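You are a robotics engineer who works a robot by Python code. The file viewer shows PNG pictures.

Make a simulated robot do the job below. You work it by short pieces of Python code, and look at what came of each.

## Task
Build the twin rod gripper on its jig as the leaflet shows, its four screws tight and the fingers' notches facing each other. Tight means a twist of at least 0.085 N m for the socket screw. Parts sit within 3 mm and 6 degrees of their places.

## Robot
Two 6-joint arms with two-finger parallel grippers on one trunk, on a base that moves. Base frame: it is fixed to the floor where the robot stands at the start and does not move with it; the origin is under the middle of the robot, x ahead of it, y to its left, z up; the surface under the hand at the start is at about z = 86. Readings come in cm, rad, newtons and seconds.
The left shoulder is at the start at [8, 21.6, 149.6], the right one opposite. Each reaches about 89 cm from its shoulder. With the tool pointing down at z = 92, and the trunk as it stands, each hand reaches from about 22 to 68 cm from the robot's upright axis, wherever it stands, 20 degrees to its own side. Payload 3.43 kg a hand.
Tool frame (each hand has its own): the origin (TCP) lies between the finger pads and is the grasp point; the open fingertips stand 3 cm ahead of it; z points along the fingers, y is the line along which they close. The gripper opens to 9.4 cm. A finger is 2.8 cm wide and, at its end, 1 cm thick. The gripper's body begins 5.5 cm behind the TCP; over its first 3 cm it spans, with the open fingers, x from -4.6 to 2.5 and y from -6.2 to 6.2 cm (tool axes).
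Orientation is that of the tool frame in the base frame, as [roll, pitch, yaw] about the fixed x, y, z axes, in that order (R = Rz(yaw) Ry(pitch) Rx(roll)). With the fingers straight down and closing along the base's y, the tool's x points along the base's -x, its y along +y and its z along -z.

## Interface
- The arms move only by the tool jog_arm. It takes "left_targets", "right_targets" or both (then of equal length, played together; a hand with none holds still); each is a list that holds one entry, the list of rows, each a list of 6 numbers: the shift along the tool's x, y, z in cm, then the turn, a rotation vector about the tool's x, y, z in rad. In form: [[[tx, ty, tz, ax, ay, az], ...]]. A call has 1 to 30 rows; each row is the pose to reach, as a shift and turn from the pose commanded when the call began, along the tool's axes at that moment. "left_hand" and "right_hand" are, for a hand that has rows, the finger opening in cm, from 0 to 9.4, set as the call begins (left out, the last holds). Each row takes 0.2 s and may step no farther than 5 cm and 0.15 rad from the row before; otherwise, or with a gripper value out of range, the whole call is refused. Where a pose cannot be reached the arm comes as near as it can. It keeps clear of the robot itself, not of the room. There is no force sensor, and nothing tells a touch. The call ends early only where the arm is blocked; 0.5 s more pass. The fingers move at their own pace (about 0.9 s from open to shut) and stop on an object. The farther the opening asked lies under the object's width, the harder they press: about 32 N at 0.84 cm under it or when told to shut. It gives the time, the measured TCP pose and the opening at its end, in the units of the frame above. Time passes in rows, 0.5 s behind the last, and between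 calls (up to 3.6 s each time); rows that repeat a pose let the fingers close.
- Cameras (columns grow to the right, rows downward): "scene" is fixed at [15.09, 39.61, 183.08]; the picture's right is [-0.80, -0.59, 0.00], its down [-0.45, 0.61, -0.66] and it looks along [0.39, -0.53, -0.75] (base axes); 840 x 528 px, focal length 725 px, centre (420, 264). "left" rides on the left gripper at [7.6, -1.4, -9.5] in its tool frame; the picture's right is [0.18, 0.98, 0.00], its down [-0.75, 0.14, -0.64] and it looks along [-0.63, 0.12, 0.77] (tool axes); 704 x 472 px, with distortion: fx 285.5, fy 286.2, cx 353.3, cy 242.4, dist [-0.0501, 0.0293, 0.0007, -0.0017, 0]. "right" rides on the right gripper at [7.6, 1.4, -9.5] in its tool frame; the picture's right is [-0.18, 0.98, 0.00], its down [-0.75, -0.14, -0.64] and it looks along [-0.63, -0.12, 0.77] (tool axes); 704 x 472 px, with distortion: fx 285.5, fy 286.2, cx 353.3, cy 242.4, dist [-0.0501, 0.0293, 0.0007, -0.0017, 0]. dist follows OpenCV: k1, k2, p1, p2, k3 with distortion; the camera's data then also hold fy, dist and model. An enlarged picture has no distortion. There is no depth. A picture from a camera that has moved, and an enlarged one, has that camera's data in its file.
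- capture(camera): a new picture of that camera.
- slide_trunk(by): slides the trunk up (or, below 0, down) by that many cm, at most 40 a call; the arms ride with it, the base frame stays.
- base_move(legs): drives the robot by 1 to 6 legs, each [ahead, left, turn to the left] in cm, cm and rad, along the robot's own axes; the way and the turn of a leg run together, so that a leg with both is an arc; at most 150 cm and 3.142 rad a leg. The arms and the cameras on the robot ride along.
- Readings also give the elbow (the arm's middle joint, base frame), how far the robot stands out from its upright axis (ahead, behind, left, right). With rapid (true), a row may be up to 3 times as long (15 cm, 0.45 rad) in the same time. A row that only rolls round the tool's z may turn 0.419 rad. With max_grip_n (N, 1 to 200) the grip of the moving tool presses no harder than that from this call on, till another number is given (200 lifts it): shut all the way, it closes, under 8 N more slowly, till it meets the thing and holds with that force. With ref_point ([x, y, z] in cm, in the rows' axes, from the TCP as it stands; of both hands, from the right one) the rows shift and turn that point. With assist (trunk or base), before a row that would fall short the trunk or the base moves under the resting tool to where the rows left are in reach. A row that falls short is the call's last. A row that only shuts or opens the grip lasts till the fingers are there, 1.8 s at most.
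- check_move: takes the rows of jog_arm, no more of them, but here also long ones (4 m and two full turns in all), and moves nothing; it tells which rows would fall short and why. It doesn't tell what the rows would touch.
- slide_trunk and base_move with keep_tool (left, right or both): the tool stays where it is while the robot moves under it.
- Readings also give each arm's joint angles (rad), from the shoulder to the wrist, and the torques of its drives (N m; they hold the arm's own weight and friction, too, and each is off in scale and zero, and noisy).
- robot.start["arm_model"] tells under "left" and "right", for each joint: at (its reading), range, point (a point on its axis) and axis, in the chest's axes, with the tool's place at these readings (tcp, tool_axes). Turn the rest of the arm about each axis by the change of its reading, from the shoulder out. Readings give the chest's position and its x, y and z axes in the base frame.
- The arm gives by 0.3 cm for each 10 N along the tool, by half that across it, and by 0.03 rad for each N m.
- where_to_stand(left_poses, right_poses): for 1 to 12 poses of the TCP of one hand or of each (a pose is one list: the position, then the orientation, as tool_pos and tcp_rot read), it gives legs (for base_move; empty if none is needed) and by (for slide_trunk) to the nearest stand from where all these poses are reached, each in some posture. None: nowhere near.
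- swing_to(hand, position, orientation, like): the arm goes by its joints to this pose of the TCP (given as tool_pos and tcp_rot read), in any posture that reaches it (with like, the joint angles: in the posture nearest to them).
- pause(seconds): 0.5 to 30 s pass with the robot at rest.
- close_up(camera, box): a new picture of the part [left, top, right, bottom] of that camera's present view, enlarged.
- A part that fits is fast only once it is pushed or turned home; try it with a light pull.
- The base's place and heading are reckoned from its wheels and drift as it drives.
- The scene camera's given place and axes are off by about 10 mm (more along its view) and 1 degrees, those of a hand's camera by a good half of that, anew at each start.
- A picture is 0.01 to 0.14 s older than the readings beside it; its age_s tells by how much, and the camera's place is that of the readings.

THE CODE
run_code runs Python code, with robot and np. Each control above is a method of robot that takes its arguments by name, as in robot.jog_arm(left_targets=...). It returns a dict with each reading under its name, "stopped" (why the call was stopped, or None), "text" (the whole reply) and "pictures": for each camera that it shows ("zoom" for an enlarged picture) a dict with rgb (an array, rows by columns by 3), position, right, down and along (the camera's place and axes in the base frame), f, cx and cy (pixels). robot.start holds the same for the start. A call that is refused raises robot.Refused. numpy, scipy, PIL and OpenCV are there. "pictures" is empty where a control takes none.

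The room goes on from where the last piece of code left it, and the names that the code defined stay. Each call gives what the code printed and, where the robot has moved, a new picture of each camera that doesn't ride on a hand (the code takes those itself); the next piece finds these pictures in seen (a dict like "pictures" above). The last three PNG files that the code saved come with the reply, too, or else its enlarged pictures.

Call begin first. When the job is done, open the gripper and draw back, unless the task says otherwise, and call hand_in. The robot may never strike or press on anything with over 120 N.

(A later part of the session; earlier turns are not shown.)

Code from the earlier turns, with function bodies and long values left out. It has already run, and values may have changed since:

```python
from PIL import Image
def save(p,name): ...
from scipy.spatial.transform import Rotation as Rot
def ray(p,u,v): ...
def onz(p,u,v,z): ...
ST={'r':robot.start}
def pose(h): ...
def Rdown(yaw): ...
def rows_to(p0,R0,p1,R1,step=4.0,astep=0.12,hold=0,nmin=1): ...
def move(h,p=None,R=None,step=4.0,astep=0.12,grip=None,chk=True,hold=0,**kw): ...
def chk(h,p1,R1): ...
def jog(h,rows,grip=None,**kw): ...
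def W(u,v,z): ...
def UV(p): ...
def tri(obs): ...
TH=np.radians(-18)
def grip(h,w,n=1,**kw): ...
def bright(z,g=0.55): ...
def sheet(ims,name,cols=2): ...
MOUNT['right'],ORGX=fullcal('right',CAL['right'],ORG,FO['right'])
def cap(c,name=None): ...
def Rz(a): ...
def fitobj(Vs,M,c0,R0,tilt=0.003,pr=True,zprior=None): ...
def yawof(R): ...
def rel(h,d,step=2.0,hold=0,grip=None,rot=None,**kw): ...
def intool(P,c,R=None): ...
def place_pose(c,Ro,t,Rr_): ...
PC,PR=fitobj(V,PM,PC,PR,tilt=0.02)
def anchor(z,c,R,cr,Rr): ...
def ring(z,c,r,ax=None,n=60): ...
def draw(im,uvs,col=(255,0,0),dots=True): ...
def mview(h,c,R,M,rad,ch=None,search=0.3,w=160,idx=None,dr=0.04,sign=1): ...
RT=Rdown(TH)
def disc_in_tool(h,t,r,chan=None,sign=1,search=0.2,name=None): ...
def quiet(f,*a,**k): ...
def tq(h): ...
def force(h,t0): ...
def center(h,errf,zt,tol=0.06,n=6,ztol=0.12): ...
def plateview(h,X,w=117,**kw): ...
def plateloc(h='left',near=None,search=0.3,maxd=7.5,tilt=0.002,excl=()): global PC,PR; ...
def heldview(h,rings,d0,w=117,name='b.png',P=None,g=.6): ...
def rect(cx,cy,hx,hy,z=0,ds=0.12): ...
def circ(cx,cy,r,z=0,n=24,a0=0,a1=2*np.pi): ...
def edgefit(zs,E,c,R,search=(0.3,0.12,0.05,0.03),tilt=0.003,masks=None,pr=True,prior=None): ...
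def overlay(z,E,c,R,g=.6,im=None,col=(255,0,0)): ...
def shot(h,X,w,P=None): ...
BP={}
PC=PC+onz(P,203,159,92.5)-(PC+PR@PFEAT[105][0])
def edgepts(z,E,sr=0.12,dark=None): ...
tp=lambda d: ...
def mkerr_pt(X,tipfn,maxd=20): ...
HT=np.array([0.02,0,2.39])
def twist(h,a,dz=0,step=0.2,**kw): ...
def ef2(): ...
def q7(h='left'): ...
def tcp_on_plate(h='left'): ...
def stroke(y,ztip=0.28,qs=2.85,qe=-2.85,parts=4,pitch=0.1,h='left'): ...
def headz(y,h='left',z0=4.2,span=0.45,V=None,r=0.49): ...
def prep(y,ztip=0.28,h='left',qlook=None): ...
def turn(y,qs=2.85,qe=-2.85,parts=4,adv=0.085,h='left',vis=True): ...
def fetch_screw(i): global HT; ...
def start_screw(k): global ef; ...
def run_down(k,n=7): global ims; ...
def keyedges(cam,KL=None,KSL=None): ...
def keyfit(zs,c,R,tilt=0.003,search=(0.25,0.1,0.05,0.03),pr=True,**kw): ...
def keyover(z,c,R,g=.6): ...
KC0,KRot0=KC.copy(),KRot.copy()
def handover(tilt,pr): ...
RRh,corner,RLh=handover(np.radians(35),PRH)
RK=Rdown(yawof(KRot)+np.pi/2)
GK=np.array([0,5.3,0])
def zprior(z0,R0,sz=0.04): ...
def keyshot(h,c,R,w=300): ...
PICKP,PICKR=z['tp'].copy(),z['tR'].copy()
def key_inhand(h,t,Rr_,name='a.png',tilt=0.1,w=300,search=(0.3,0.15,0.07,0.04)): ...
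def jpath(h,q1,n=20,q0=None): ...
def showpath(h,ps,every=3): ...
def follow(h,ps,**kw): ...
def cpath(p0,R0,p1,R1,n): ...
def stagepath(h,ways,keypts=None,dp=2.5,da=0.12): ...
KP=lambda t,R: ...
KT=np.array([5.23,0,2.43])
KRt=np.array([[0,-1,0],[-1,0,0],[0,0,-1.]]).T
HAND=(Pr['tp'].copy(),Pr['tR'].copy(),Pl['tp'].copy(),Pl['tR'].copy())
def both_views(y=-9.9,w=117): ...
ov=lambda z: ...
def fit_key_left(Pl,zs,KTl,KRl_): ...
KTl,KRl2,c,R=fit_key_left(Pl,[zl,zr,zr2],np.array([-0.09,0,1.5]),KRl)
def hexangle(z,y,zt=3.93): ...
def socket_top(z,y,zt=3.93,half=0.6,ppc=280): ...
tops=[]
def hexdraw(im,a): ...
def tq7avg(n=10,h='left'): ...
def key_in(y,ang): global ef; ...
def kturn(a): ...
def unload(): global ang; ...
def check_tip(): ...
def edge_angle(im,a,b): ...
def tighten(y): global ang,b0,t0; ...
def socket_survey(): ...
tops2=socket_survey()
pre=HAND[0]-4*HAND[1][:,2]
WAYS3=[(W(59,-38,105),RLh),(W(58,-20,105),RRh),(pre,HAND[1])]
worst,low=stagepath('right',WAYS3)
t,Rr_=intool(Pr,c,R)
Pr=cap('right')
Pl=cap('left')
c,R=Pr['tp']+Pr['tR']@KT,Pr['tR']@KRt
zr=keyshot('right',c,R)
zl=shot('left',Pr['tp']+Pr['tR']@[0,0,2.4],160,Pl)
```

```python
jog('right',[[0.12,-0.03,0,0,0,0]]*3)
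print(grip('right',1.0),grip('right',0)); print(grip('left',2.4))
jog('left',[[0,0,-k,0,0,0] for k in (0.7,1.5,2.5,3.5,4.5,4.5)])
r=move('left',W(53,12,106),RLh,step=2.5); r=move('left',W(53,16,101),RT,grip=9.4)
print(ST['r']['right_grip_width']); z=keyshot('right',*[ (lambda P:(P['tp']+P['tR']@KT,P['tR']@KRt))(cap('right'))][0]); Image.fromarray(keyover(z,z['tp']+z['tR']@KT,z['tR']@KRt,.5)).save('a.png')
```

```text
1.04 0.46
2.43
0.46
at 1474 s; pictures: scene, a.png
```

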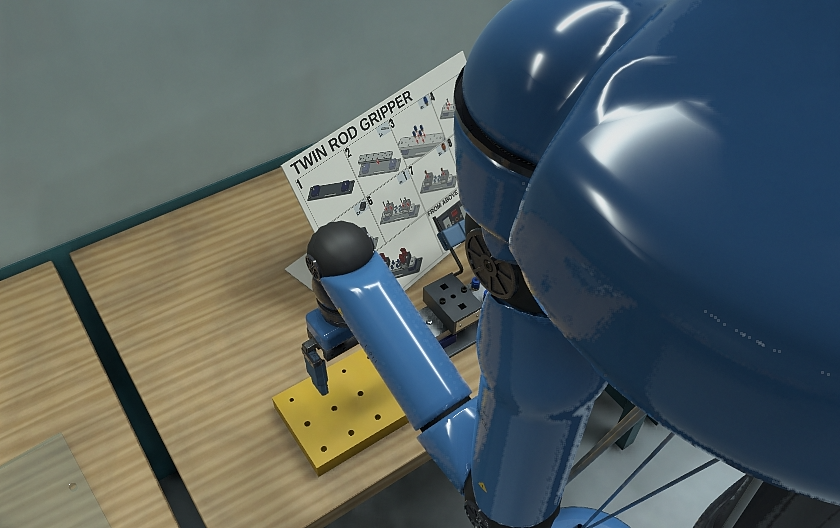

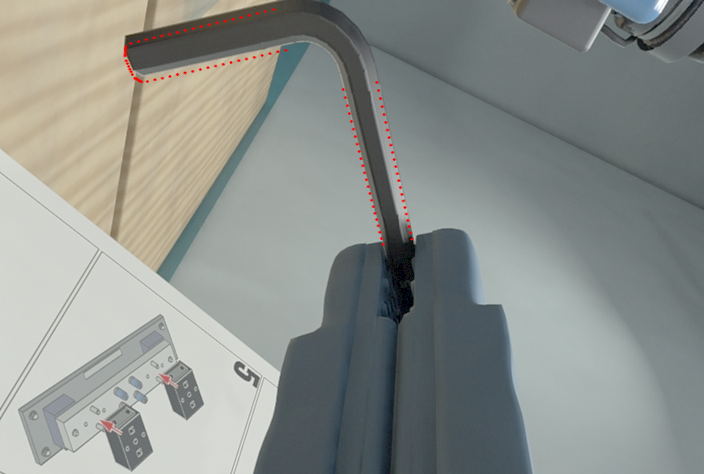

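```python
KT=np.array([5.35,0,2.43])
WAYS4=[(W(58,-19,105),RRh),(W(61,-36,105),RLh),(W(62,-39,101.5),RT),(W(63,-42,101),RK)]
worst,low=stagepath('right',WAYS4,KP(KT,KRt)); assert worst<0.02 and low>96
for p,R in WAYS4:
    r=move('right',p,R,step=2.5,astep=0.1); assert not r['stopped']
pk,Rk=place_pose(KC0+W(0.3,0.25,0),Rz(yawof(KRot0)),KT,KRt)
r=move('right',pk+[0,0,3],Rk,step=2,hold=2); r=move('right',pk+[0,0,0.6],Rk,step=0.8,hold=3)
z=keyshot('right',KC0,KRot0); Image.fromarray(keyover(z,z['tp']+z['tR']@KT,z['tR']@KRt)).save('a.png'); print(UV(z['tp']),UV(pk),UV(PICKP))
```

```text
[ 58. -19. 105.] [ 0.33  0.04  0.    1.4   1.52 -1.91 -0.76] worst 0.000 low 97.6 q5max 1.91
[ 61. -36. 105.] [ 0.31 -0.22  0.    2.18  0.19 -1.39 -0.3 ] worst 0.000 low 97.6 q5max 1.91
[ 62.  -39.  101.5] [ 0.28  0.14  0.    1.81  0.   -1.95 -0.29] worst 0.000 low 97.6 q5max 1.95
[ 63. -42. 101.] [ 0.34  0.19  0.    1.73  0.   -1.92 -1.85] worst 0.000 low 97.6 q5max 1.95
[ 64.971 -42.965  90.945] [ 65.052 -42.954  90.211] [ 64.725 -43.467  90.251]
at 1488 s; pictures: scene, a.png
```

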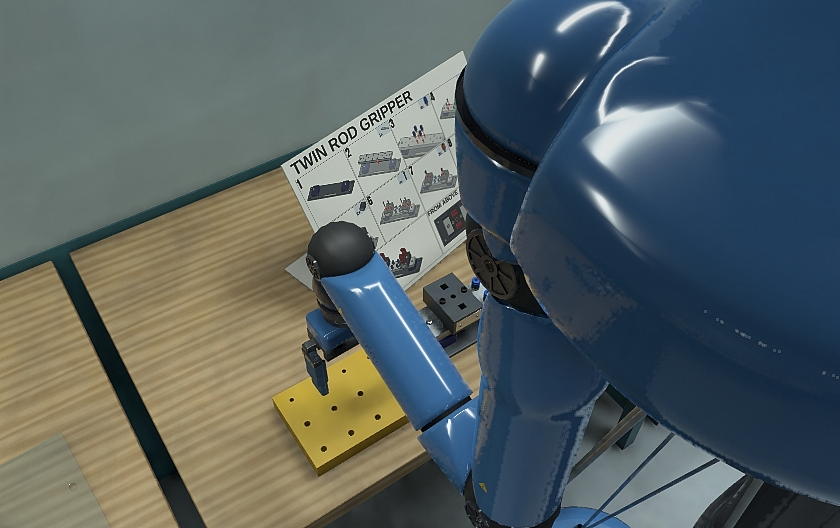

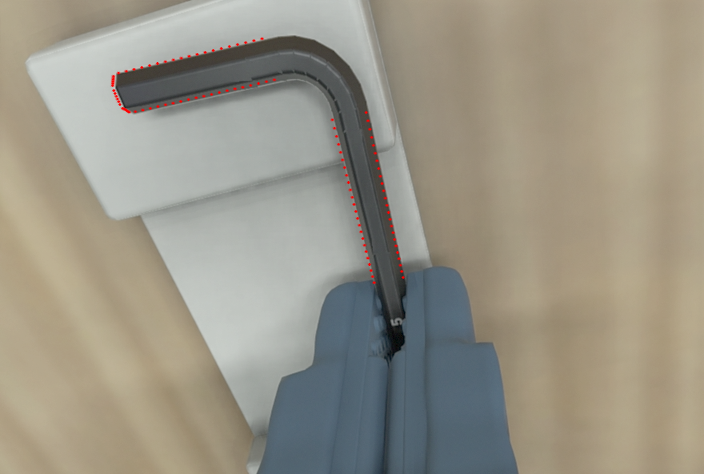

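```python
t0=tq('right'); rel('right',W(0.05,0,-0.5),step=0.25)
for k in range(5):
    rel('right',[0,0,-0.1]); F=force('right',t0); print(UV(pose('right')[0]),F.round(1))
    if F[2]>2.5: break
grip('right',2.4); rel('right',[0,0,4],step=1,hold=2); z=keyshot('right',KC0,KRot0); Image.fromarray(keyover(z,KC0,KRot0)).save('a.png')
rel('right',[0,0,6]); r=move('right',W(52,-43,100),RT,grip=9.4,astep=0.14,hold=3)
P=cap('right','b.png')
```

```text
[ 65.104 -42.902  90.4  ] [-1.  -0.1  1.5]
[ 65.107 -42.911  90.36 ] [-1.4 -0.1  5. ]
at 1496 s; pictures: scene, a.png, b.png
```

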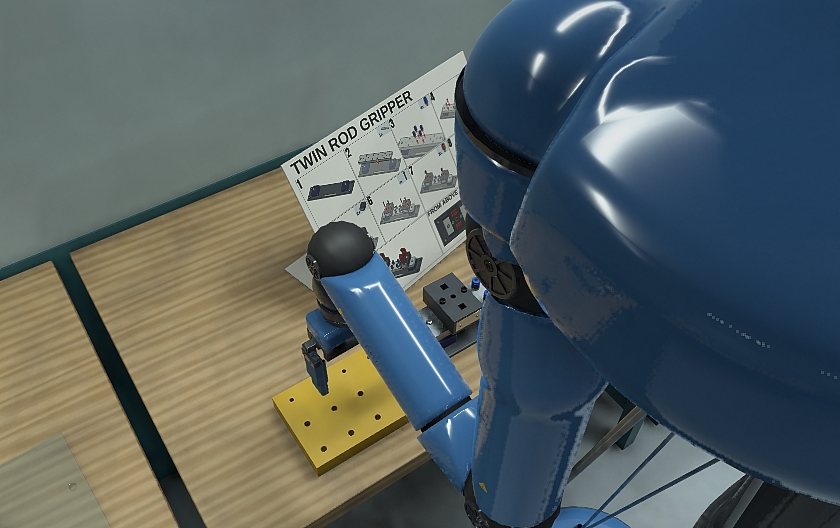

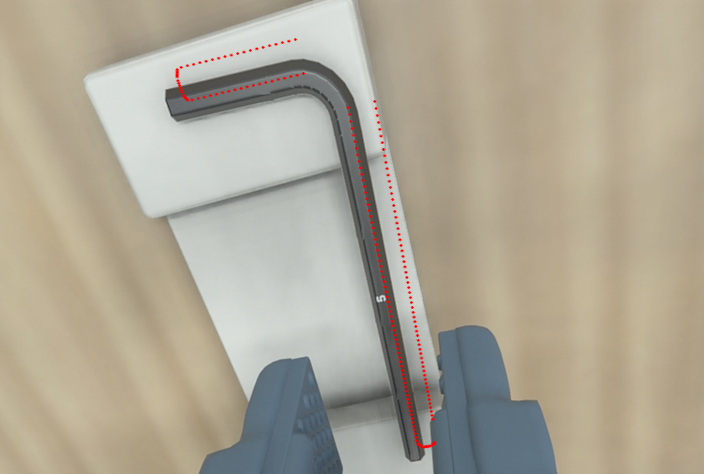

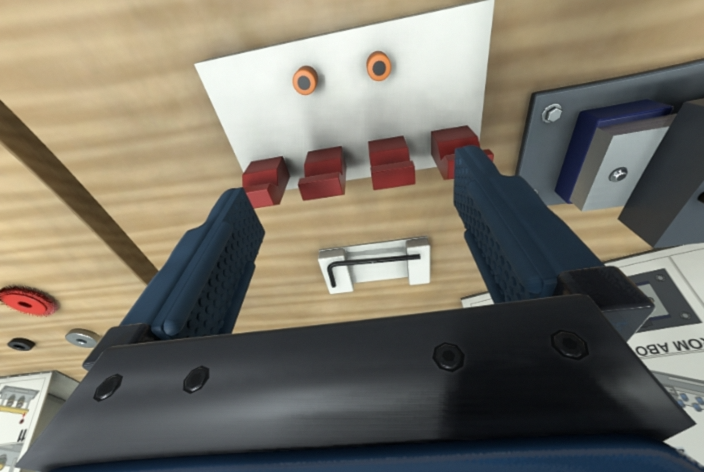

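```python
og=lambda im:(im[...,0]-im[...,2])/(im.sum(2)+30)*8
WM=np.array([[0,2.25,0],[0,-2.25,0]]); WC=ORGX.mean(0); WR=Rz(TH-np.radians(1.2))
def orloc():
    V=mview('right',WC,WR,WM,[0.38]*2,[og]*2,0.7,dr=0.06); print([(UV(o['X']),round(o['r'],3),o['inl']) for o in V['res'].values()]); return V
V=orloc(); WC,WR=fitobj(V,WM,WC,WR,tilt=0.001); VW1=V
zw1=[shot('right',WC+WR@np.array(x),w,V['P']) for x,w in [((0,0,-1),180),((7,2.2,1.5),150),((1,0,-1),420)]]
print(robot.check_move(right_targets=[[list(map(float,rows_to(*pose('right'),WC+WR@[0,y,1.8],RT,50,5)[-1])) for y in (2.25,-2.25)]])['text'])
r=move('right',W(55,-37,100),Rdown(TH-np.pi/2),astep=0.14,hold=3)
V=orloc(); c,Ro=fitobj(V,WM,WC,WR,tilt=0.001); save(V['P'],'b.png')
zw2=[anchor(shot('right',WC+WR@np.array(x),w,V['P']),c,Ro,WC,WR) for x,w in [((0,0,-1),180),((7,5,1.5),220)]]
sheet([bright(z,.8) for z in (zw1[0],zw1[1],zw2[0],zw2[1])],'a.png')
```

```text
[(array([ 48.271, -40.815,  89.468]), np.float64(0.383), 1.0), (array([ 48.163, -45.348,  89.468]), np.float64(0.387), 1.0)]
obj [ 48.194 -43.07   89.614] rpy deg [ 0.    0.   -1.36] rms mm 0.000 n 2
every row is in reach
[(array([ 48.276, -40.714,  89.614]), np.float64(0.373), 1.0), (array([ 48.162, -45.214,  89.614]), np.float64(0.366), 0.9861111111111112)]
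obj [ 48.221 -42.96   89.619] rpy deg [-0.    -0.    -1.452] rms mm 0.000 n 2
at 1499 s; pictures: scene, b.png, a.png
```

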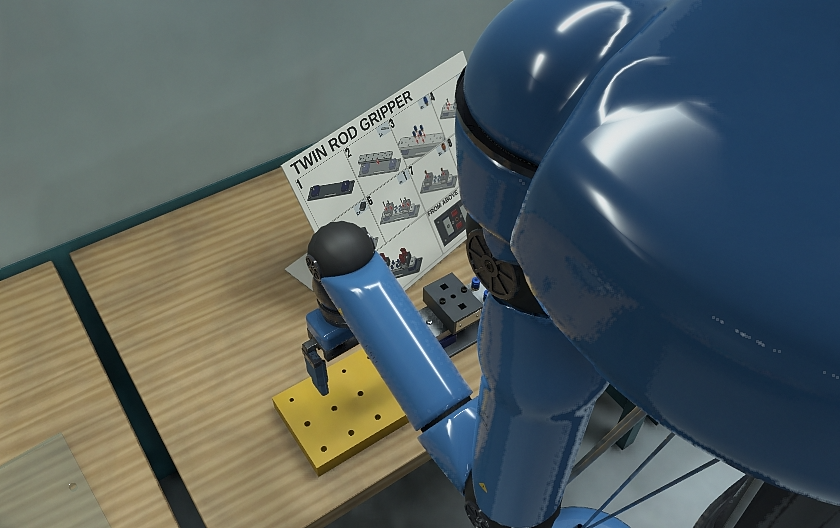

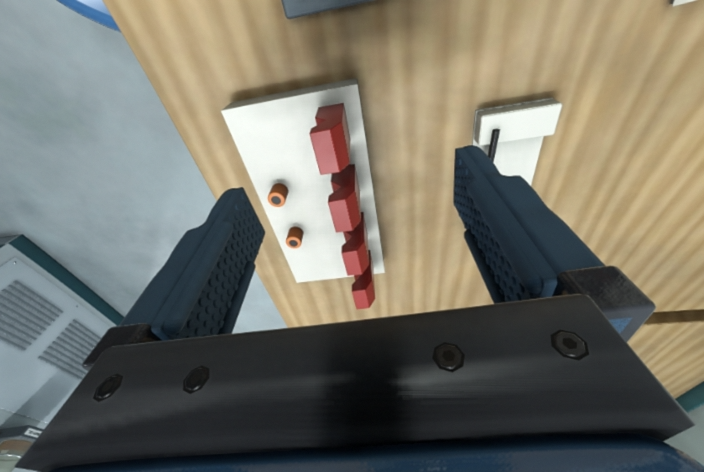

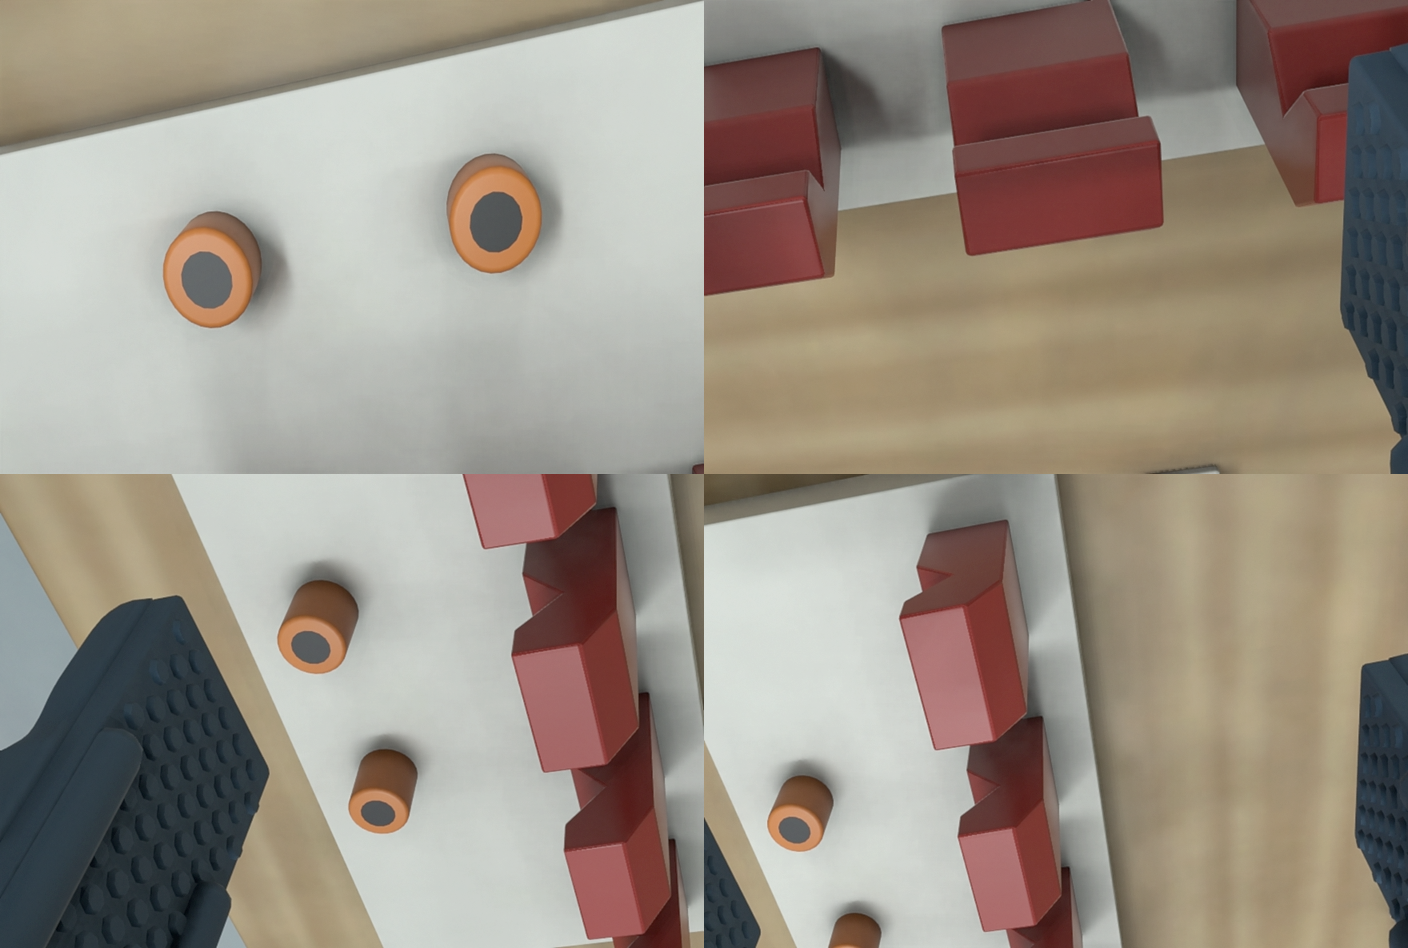

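```python
def TW(obs):
    X,e=tri(obs); x=WR.T@(X-WC); print(x,e); return x
A,B=zw1[1],zw2[0]
a1=TW([(A,456,140),(B,512,182)]); TW([(A,459,226),(B,582,169)]); TW([(A,263,255),(B,607,290)]); a2=TW([(A,251,169),(B,543,298)])
TW([(A,447,116),(B,515,158)]); TW([(A,424,52),(B,523,100)]); TW([(A,405,1),(B,527,69)])
def ony(z,u,v,y):
    o,d=ray(z,u,v); o=WR.T@(o-WC); d=WR.T@d; return o+d*(y-o[1])/d[1]
for n,uv in dict(vertex=(563,120),basefar=(615,34),chamf=(619,137),basenear=(527,69)).items(): print(n,ony(B,*uv,a1[1]))
P2=anchor(V['P'],c,Ro,WC,WR)
print('tray corners'); TW([(VW1['P'],493,1),(P2,222,110)]); TW([(VW1['P'],195,63),(P2,297,282)])
print([WR.T@(onz(P2,u,v,WC[2]-1.6)-WC) for u,v in[(222,110),(358,84),(384,273),(297,282)]])
cc=WC+WR@WM[0]
sheet([draw(bright(z,.8),[ring(z,cc-[0,0,0.08],0.7,n=24),ring(z,cc-[0,0,1.6],0.7,n=24)]) for z in (zw1[0],zw2[0])],'a.png')
```

```text
[4.714 3.521 3.461] [0.026, 0.026]
[5.924 3.539 3.43 ] [0.001, 0.001]
[5.905 0.971 3.447] [0.002, 0.002]
[4.702 0.961 3.393] [0.024, 0.024]
[4.723 3.528 2.73 ] [0.016, 0.016]
[4.718 3.518 0.668] [0.023, 0.023]
[ 4.612  3.417 -0.883] [0.094, 0.094]
vertex [5.534 3.521 1.676]
basefar [ 6.466  3.521 -1.45 ]
chamf [6.543 3.521 2.547]
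basenear [ 4.738  3.521 -0.522]
tray corners
[-1.909  8.959 -1.632] [0.023, 0.023]
[-1.991 -8.962 -1.626] [0.036, 0.036]
[array([-1.911,  8.98 , -1.6  ]), array([ 7.614,  8.974, -1.6  ]), array([ 7.503, -9.087, -1.6  ]), array([-1.961, -8.972, -1.6  ])]
at 1499 s; pictures: a.png
```

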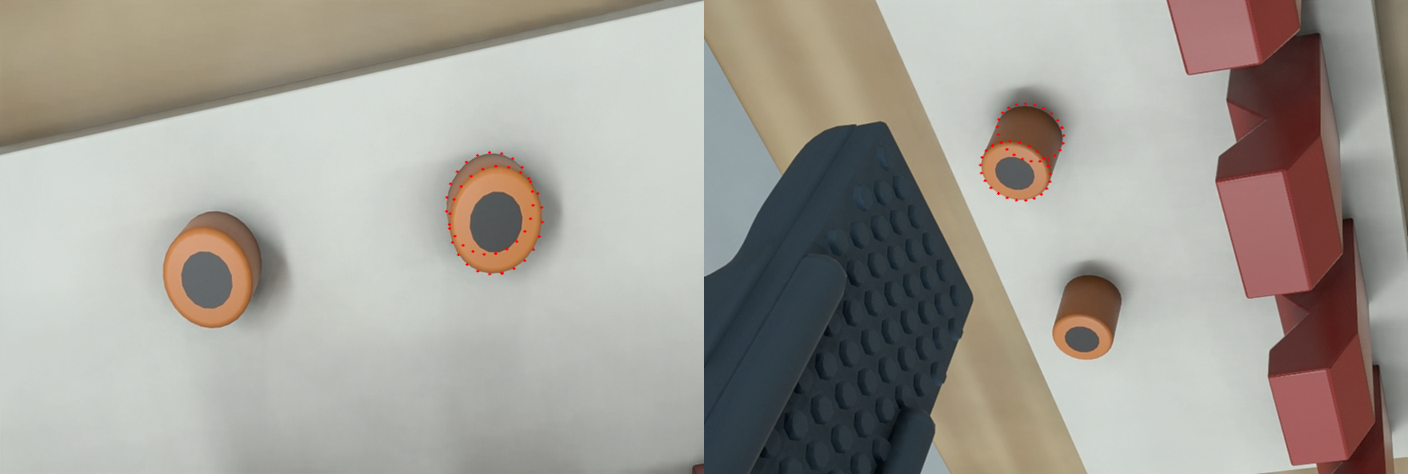

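```python
BE3=np.vstack([rect(0,0,4.2,2.9,ds=0.25),rect(-2.4,0,.545,.545),rect(2.4,0,.545,.545),circ(0,0,.43)])
BH={}
for BY in (7.8,-7.8):
    zs=[]
    for dx,dy in ((4.5,-1.3),(-1,-1.3)):
        r=move('right',PC+PR@[dx,BY+dy,10.8],RT,step=3,astep=0.14,hold=3); assert not r['stopped']
        V=plateloc('right',near=np.array([0,BY]),maxd=20,search=0.4); assert V['ok']
        zs.append(anchor(shot('right',PC+PR@[0,BY,3.35],280,V['P']),PC,PR,np.zeros(3),np.eye(3)))
    c,Ro,q,_=edgefit(zs,BE3,np.array([0,BY,3.35]),np.eye(3),pr=False,tilt=0.001); print(BY,c,np.degrees(yawof(Ro)),q); BP[BY]=(c,Ro)
    for nm,E_ in (('c',circ(0,0,.43)),('n',rect(-2.4,0,.545,.545)),('f',rect(2.4,0,.545,.545))):
        c1,R1,q,_=edgefit(zs,E_,c,Ro,search=(0.06,0.04),pr=False,prior=lambda cc,RR:np.r_[(cc[2]-3.37)/0.005,Rot.from_matrix(RR@Ro.T).as_rotvec()/0.001])
        BH[BY,nm]=c1+Ro@[{'c':0,'n':-2.4,'f':2.4}[nm],0,0]; print('  ',nm,BH[BY,nm],round(q,2))
sheet([overlay(z,BE3,c,Ro) for z in zs],'a.png')
```

```text
seen [(106, 1.0), (108, 1.0), (105, 1.0), (107, 1.0)]
  obj [ 57.714 -13.144  90.734] yaw -1.49 n 4 max 0.001
  seen [(108, 1.0), (105, 1.0), (107, 1.0)]
  obj [ 57.632 -13.213  90.693] yaw -1.49 n 3 max 0.000
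7.8 [0.031 7.797 3.331] 0.16043465399012954 0.8230337078651685
   c [0.025 7.795 3.37 ] 0.75
   n [-2.375  7.784  3.371] 0.84
   f [2.414 7.806 3.366] 0.78
  seen [(106, 1.0), (108, 1.0)]
  obj [ 57.709 -13.139  90.72 ] yaw -1.47 n 2 max 0.000
  seen [(108, 1.0), (105, 1.0), (107, 1.0)]
  obj [ 57.711 -13.185  90.696] yaw -1.56 n 3 max 0.001
-7.8 [-0.051 -7.807  3.329] -0.11616434375152218 0.8259668508287292
   c [-0.063 -7.804  3.37 ] 0.85
   n [-2.46  -7.81   3.372] 0.96
   f [ 2.332 -7.821  3.366] 0.81
at 1507 s; pictures: scene, a.png
```

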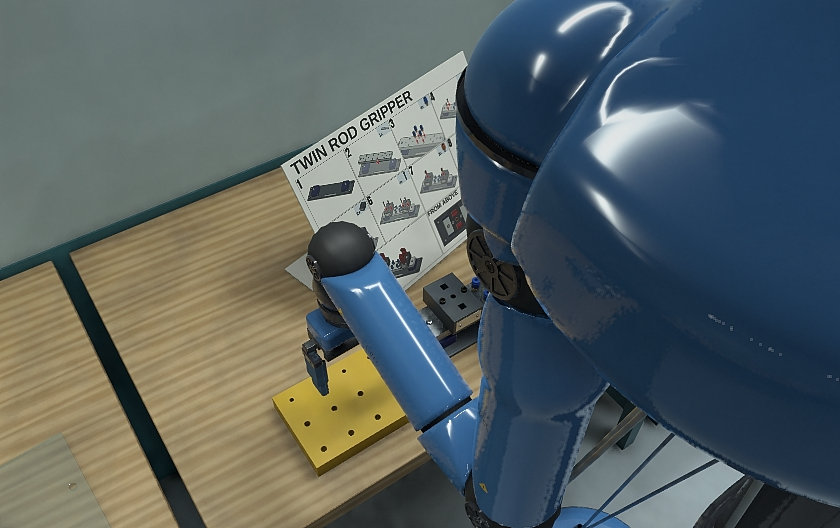

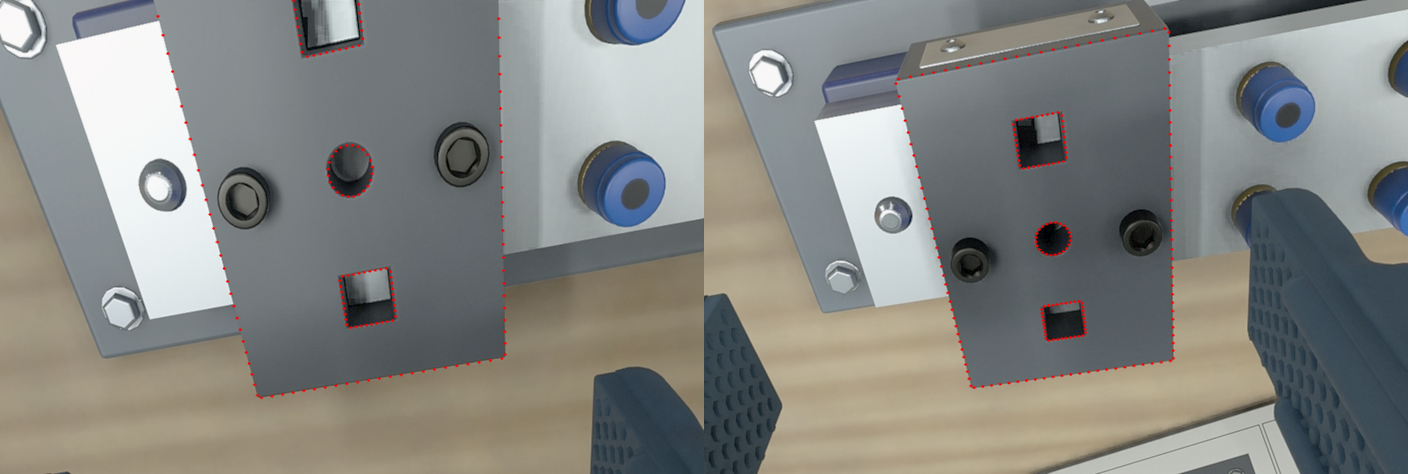

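```python
import inspect
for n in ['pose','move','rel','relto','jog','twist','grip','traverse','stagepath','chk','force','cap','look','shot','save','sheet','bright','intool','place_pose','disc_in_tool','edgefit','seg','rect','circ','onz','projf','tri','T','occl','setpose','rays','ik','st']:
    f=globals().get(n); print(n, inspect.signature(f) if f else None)
import os,glob
print(sorted(glob.glob('*.png'))[:100])
print(UV(pose('right')[0]), q7('right'))
print(WC,UV(WC),WM, BH)
```

```text
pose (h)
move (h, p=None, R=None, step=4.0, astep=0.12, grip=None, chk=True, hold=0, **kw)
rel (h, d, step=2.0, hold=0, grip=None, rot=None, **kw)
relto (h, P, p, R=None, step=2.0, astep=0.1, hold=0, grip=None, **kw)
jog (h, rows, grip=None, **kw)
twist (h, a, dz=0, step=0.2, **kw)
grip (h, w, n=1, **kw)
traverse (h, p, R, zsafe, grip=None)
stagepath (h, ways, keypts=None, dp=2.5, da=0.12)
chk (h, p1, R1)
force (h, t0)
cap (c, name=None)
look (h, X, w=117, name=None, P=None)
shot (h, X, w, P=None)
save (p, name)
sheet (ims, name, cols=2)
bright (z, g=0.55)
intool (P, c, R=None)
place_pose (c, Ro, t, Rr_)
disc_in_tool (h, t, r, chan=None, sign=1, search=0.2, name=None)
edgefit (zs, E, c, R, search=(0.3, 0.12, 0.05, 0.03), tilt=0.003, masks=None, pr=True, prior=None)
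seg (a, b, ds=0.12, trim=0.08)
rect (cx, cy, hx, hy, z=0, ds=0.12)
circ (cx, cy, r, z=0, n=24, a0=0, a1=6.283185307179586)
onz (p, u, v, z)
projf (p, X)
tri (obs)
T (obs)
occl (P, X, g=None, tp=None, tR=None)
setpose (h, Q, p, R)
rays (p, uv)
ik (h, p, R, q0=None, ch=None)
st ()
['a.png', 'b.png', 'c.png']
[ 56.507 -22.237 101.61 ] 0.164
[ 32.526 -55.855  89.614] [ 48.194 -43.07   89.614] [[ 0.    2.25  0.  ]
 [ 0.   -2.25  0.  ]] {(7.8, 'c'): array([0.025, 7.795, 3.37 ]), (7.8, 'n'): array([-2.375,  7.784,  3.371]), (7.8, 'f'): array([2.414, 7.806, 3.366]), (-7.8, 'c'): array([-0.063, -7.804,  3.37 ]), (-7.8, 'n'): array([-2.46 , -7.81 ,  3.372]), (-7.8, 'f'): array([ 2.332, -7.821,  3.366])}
at 1507 s; pictures: none, as the robot has not moved
```

```python
P=cap('right'); Pl=cap('left'); Ps=cap('scene')
save(P,'a.png'); save(Pl,'b.png'); save(Ps,'c.png')
```

```text
at 1507 s; pictures: a.png, b.png, c.png
```

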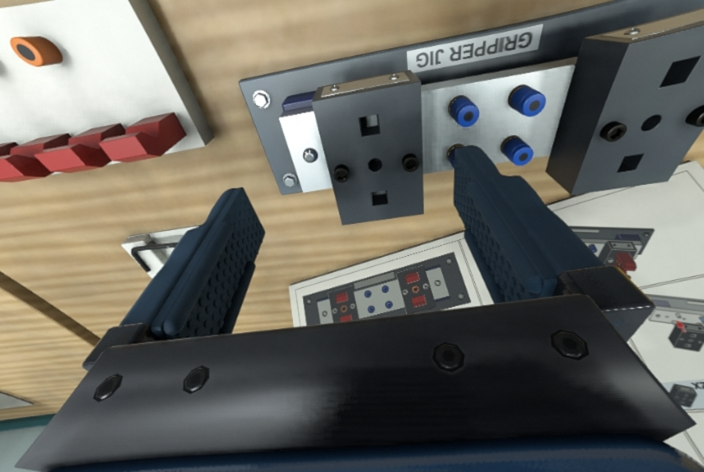

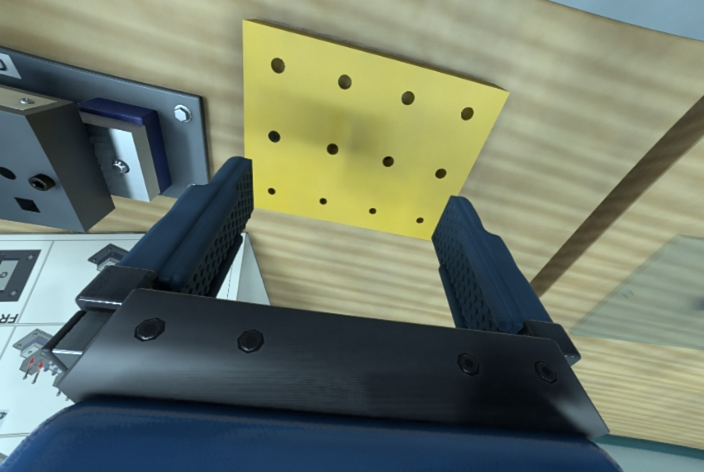

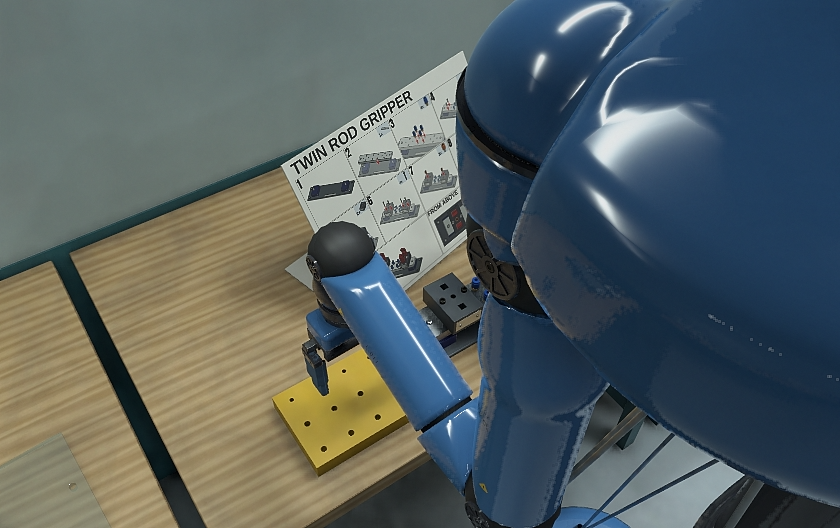

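```python
r=robot.close_up(camera='right',box=[285,230,485,340]); z=r['pictures']['zoom']
from PIL import Image
Image.fromarray(np.ascontiguousarray(z['rgb'][::-1,::-1])).save('a.png')
r=robot.close_up(camera='scene',box=[365,150,475,280]); z=r['pictures']['zoom']; save(z,'b.png')
```

```text
at 1507 s; pictures: a.png, b.png
```

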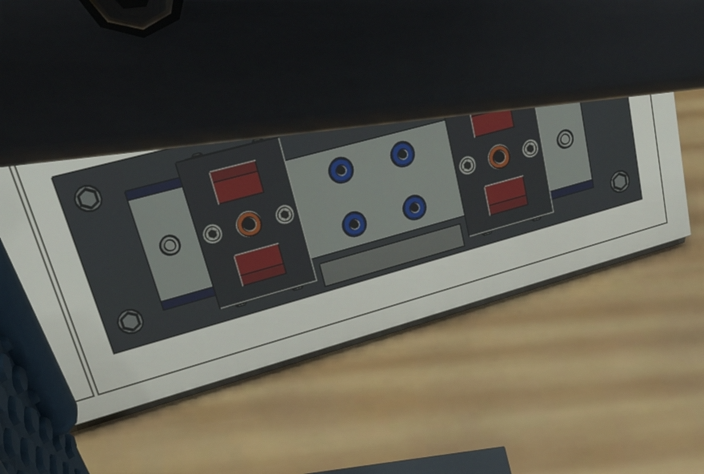

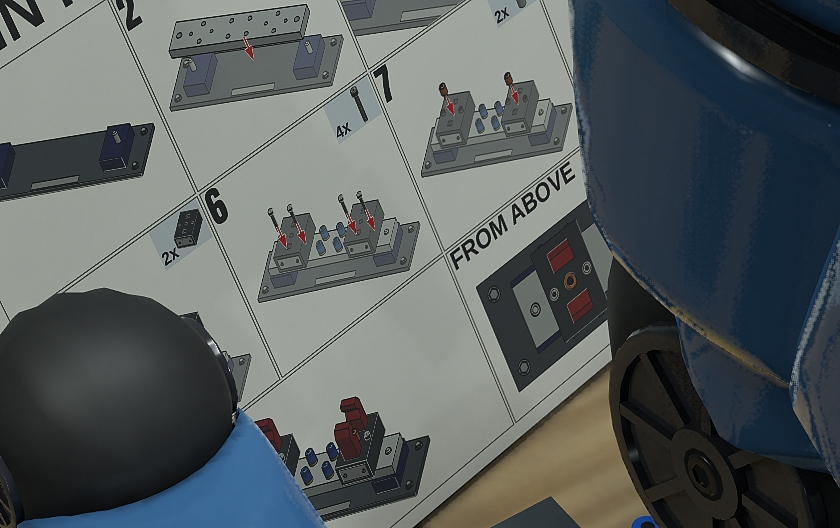

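```python
X=WC+WR@WM[0]; RW=Rz(yawof(WR))@Rz(-TH)@RT if False else RT
move('right',X+[0,0,11.8],RT,grip=3.4)
move('right',X+[0,0,5.2],RT,hold=2)
V=orloc(); WC,WR=fitobj(V,WM,WC,WR,tilt=0.001)
P=V['P']; print(intool(P,WC+WR@WM[0]))
z=shot('right',WC+WR@WM[0],200,P); save(z,'b.png'); save(P,'a.png')
```

```text
[(array([ 48.187, -40.78 ,  89.614]), np.float64(0.376), 1.0), (array([ 48.078, -45.245,  89.614]), np.float64(0.377), 1.0)]
obj [ 48.18  -43.04   89.508] rpy deg [ 0.   0.  -1.4] rms mm 0.000 n 2
[0.308 0.07  5.495]
at 1510 s; pictures: scene, b.png, a.png
```

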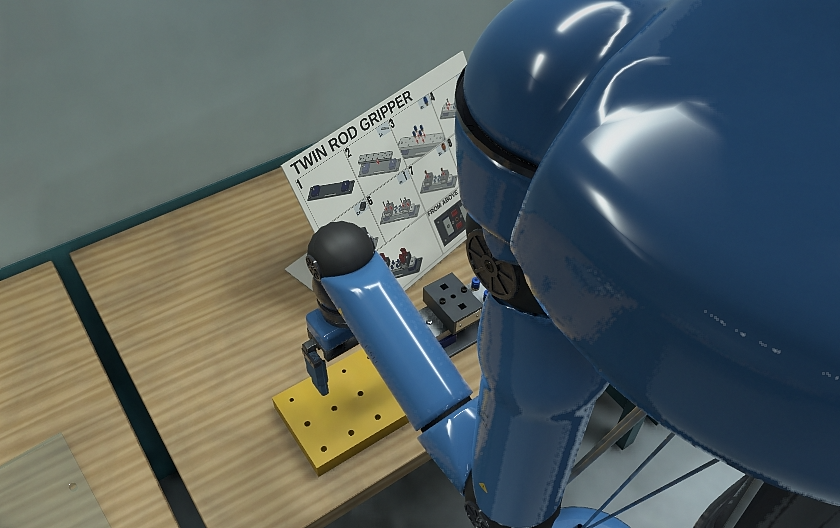

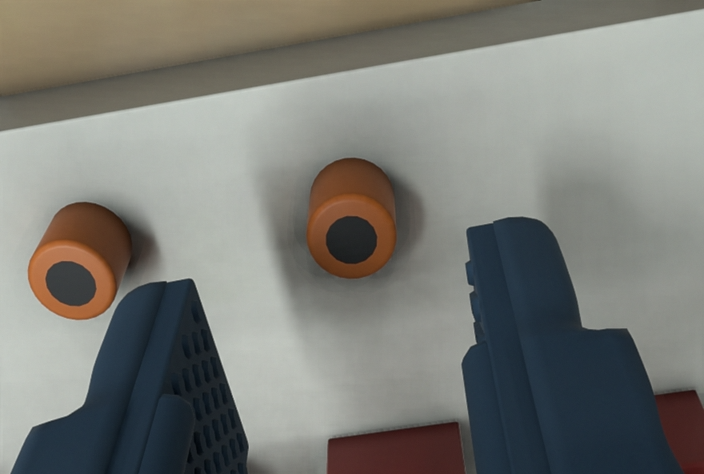

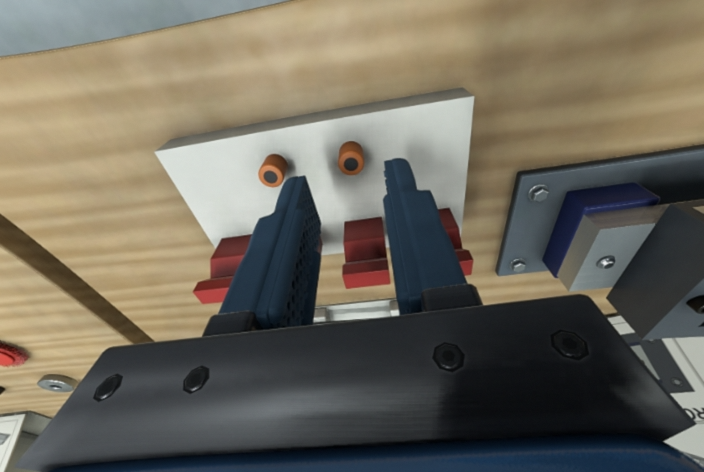

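```python
print('HT',HT)
def orerr(i):
    def f():
        global WC,WR
        V=quiet(orloc); P=V['P']; f.P=P; f.V=V
        if len(V['res'])==2: WC,WR=fitobj(V,WM,WC,WR,tilt=0.001,pr=False); X=WC+WR@WM[i]
        else: X=V['res'][i]['X']
        f.X=X
        return UV(P['tp']+P['tR']@np.array([0,0,2.2])-X)
    return f
ef=orerr(0)
print(np.degrees(Rot.from_matrix(RT.T@pose('right')[1]).as_rotvec()))
e=center('right',ef,1.4,tol=0.08)
print(intool(ef.P,ef.X), len(ef.V['res']))
z=shot('right',ef.X,140,ef.P); save(z,'b.png')
```

```text
HT [-0.024 -0.039  2.329]
[-0.148  0.058 -0.376]
  off [ 0.309 -0.075  3.296]
  off [-0.198  0.1    1.277]
  off [-0.041  0.086  1.336]
  off [0.055 0.023 1.289]
[ 0.054 -0.026  3.489] 2
at 1512 s; pictures: scene, b.png
```

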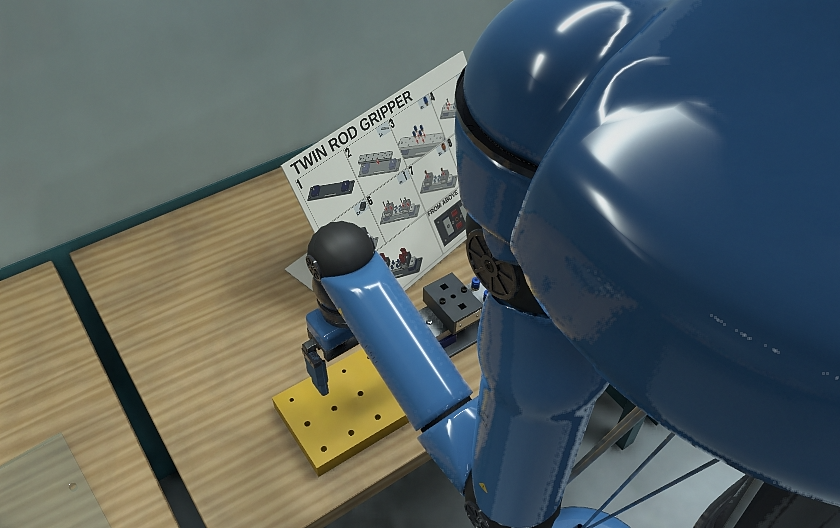

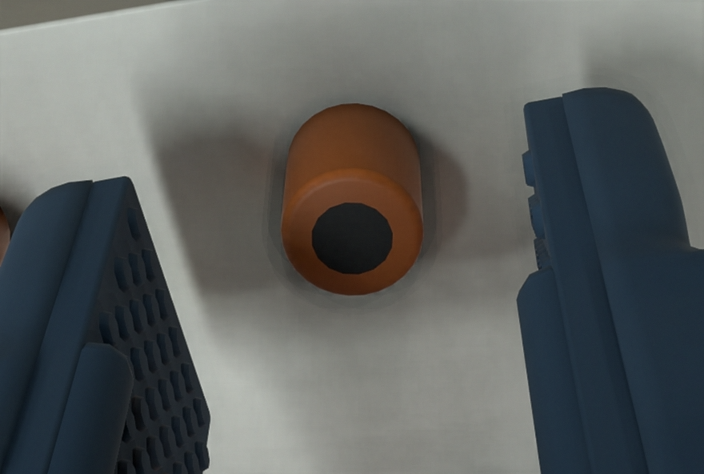

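```python
rel('right',[0,0,-1.3],step=0.7,hold=2)
e=ef(); print(e,len(ef.V['res']),intool(ef.P,ef.X))
if np.hypot(*e[:2])>0.12: e=center('right',ef,-0.02,tol=0.09,n=3)
t0=tq('right')
r=grip('right',0.0); print(r['text'][:600] if r else None)
print(force('right',t0))
P=cap('right'); z=shot('right',ef.X,140,P); save(z,'b.png')
```

```text
[-0.007  0.083  0.073] 2 [-0.006 -0.083  2.273]
Traceback (most recent call last):
  File "code141", line 5, in <module>
    r=grip('right',0.0); print(r['text'][:600] if r else None)
                               ~^^^^^^^^
TypeError: 'float' object is not subscriptable
at 1514 s; pictures: scene, 4225_zoom.png
```

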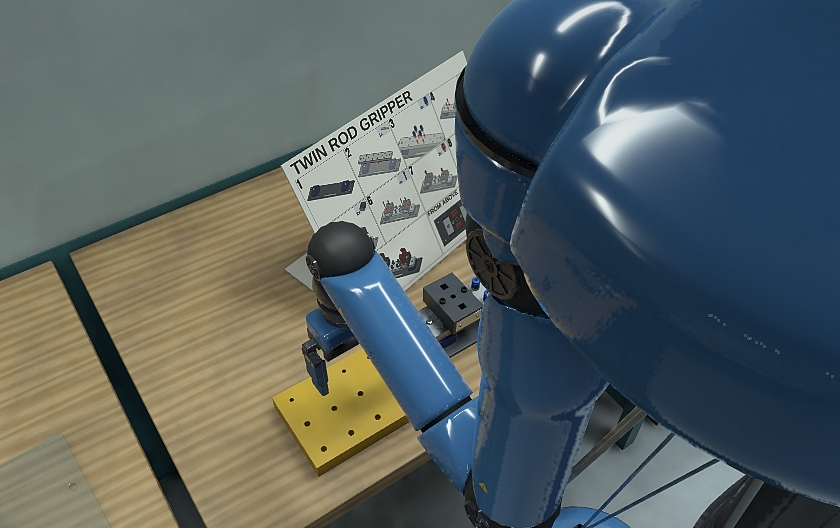

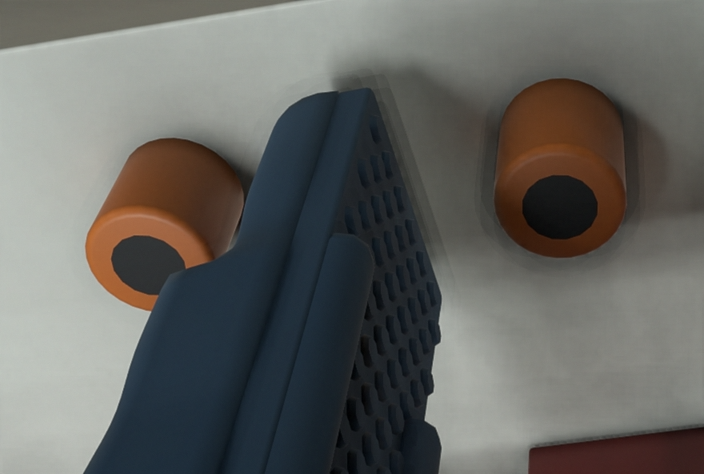

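```python
print(r, force('right',t0))
P=cap('right'); z=shot('right',ef.X,140,P); save(z,'b.png')
print(disc_in_tool('right',np.array([0,0,2.27]),0.376,chan=og))
```

```text
1.22 [ 0.282 -1.022  0.453]
  disc in tool [-0.017  0.004  2.27 ] 0.3891 0.7361111111111112
(array([-0.017,  0.004,  2.27 ]), {'position': array([ 27.194, -50.055, 100.549]), 'right': array([ 0.482,  0.876, -0.   ]), 'down': array([ 0.666, -0.366,  0.65 ]), 'along': array([ 0.569, -0.314, -0.76 ]), 'f': 1707.0, 'cx': 370.5, 'cy': 477.7, 'age_s': 0.043, 'rgb': array([[[191, 198, 190],
        [192, 199, 190],
        [196, 203, 195],
        ...,
        [160, 164, 157],
        [160, 164, 157],
        [160, 164, 155]],

       [[192, 199, 191],
        [195, 201, 194],
        [196, 202, 194],
        ...,
        [160, 162, 156],
        [158, 161, 154],
        [159, 162, 154]],

       [[188, 194, 187],
        [193, 199, 191],
        [194, 200, 192],
        ...,
        [159, 161, 154],
        [159, 161, 154],
        [159, 163, 154]],

       ...,

       [[ 41,  57,  71],
        [ 41,  57,  72],
        [ 41,  57,  71],
        ...,
        [ 33,  45,  56],
        [ 34,  46,  57],
        [ 34,  47,  58]],

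       [[ 42,  58,  73],
        [ 41,  58,  72],
        [ 41,  57,  72],
        ...,
        [ 32,  45,  55],
        [ 33,  46,  56],
        [ 33,  46,  57]],

       [[ 42,  58,  73],
        [ 40,  57,  72],
        [ 41,  57,  72],
        ...,
        [ 32,  46,  56],
        [ 32,  46,  56],
        [ 32,  45,  56]]], shape=(474, 704, 3), dtype=uint8), 'tp': array([ 33.261, -53.573,  91.832]), 'tR': array([[-0.953,  0.302, -0.   ],
       [ 0.302,  0.953,  0.003],
       [ 0.001,  0.003, -1.   ]]), 'h': 'right'})
at 1514 s; pictures: b.png
```

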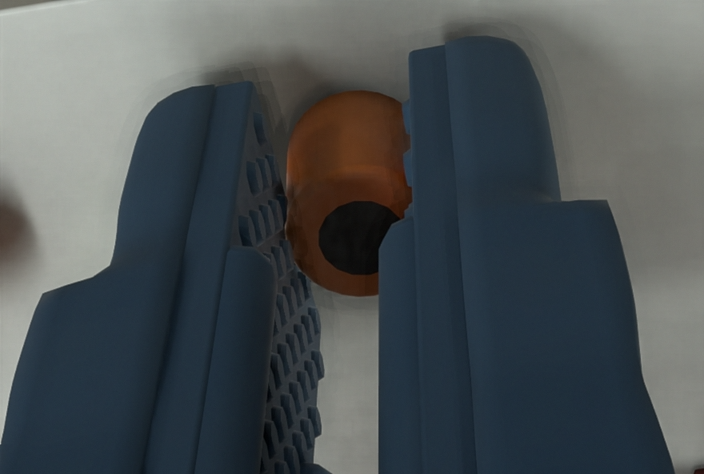

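```python
for d in (0.4,0.6,1.0):
    rel('right',[0,0,d],step=0.3); print(force('right',t0).round(1))
rel('right',[0,0,2.5],step=1,hold=2)
HT,z=disc_in_tool('right',np.array([0,0,2.27]),0.376,chan=og)
z=heldview('right',[(0,0.69),(1.6,0.69),(2.6,0.4)],1.2,w=90)
```

```text
[-0.4 -0.6 -0.9]
[ 0.  -0.9 -0.5]
[-0.3 -0.5  0.8]
  disc in tool [-0.015  0.002  2.27 ] 0.3907 0.7361111111111112
at 1518 s; pictures: scene, b.png
```

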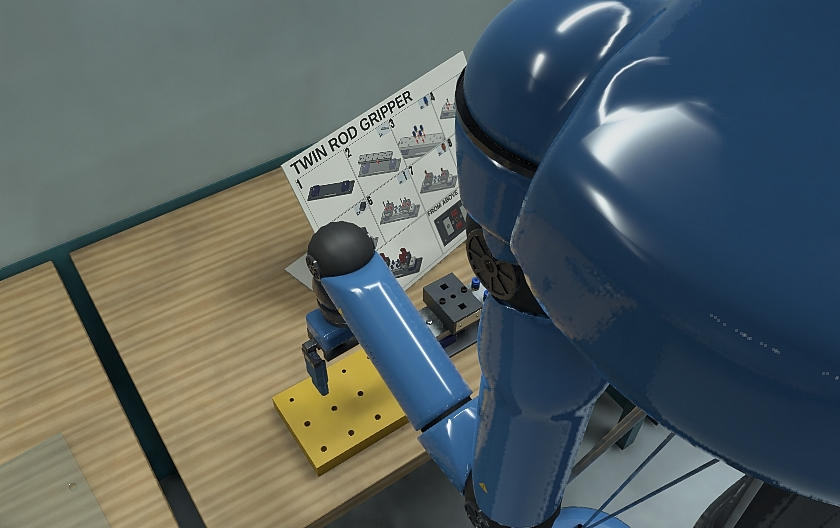

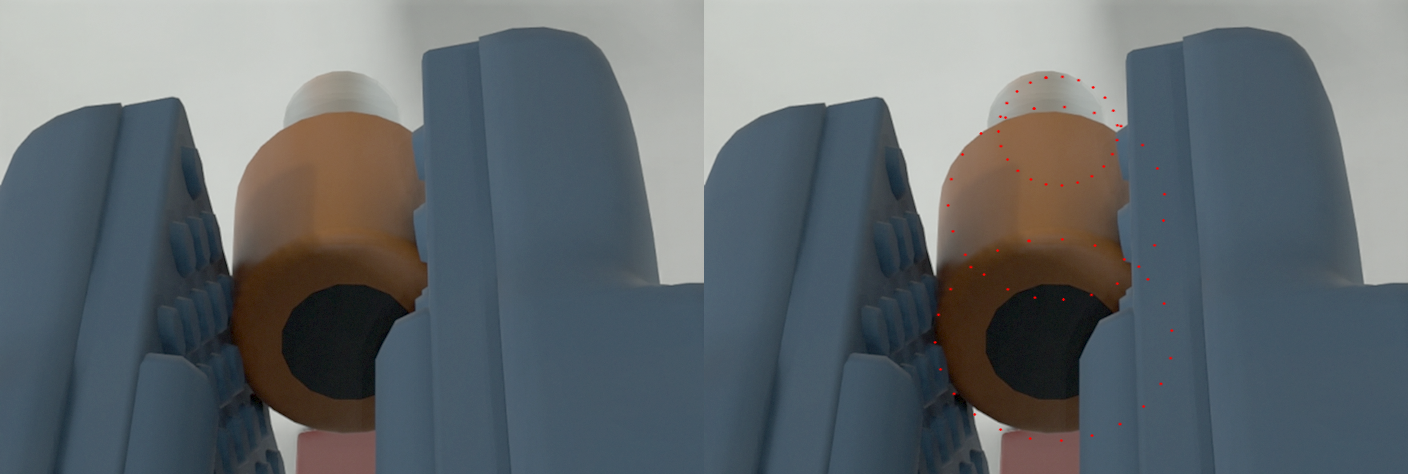

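```python
p,R=pose('right'); move('right',np.r_[p[:2],101.4],RT)
Xh=BH[7.8,'c']; tgt=PC+PR@Xh
print(chk('right',np.r_[tgt[:2],101.4],RT))
move('right',np.r_[tgt[:2],101.4],RT,hold=2)
V=plateloc('right',near=Xh,maxd=20); P=V['P']; print(V['ok'])
tip=P['tp']+P['tR']@(HT+[0,0,2.0])
zr=shot('right',tip+[0,0,-1],150,P); save(zr,'a.png')
zl=shot('left',tip+[0,0,-1],117); save(zl,'b.png')
```

```text
every row is in reach
{'stopped': None, 'text': 'every row is in reach', 'every row is in reach': '', 'pictures': {}}
  seen [(106, 1.0), (108, 1.0), (105, 1.0), (107, 1.0)]
  obj [ 57.669 -13.151  90.722] yaw -1.48 n 4 max 0.000
True
at 1521 s; pictures: scene, a.png, b.png
```

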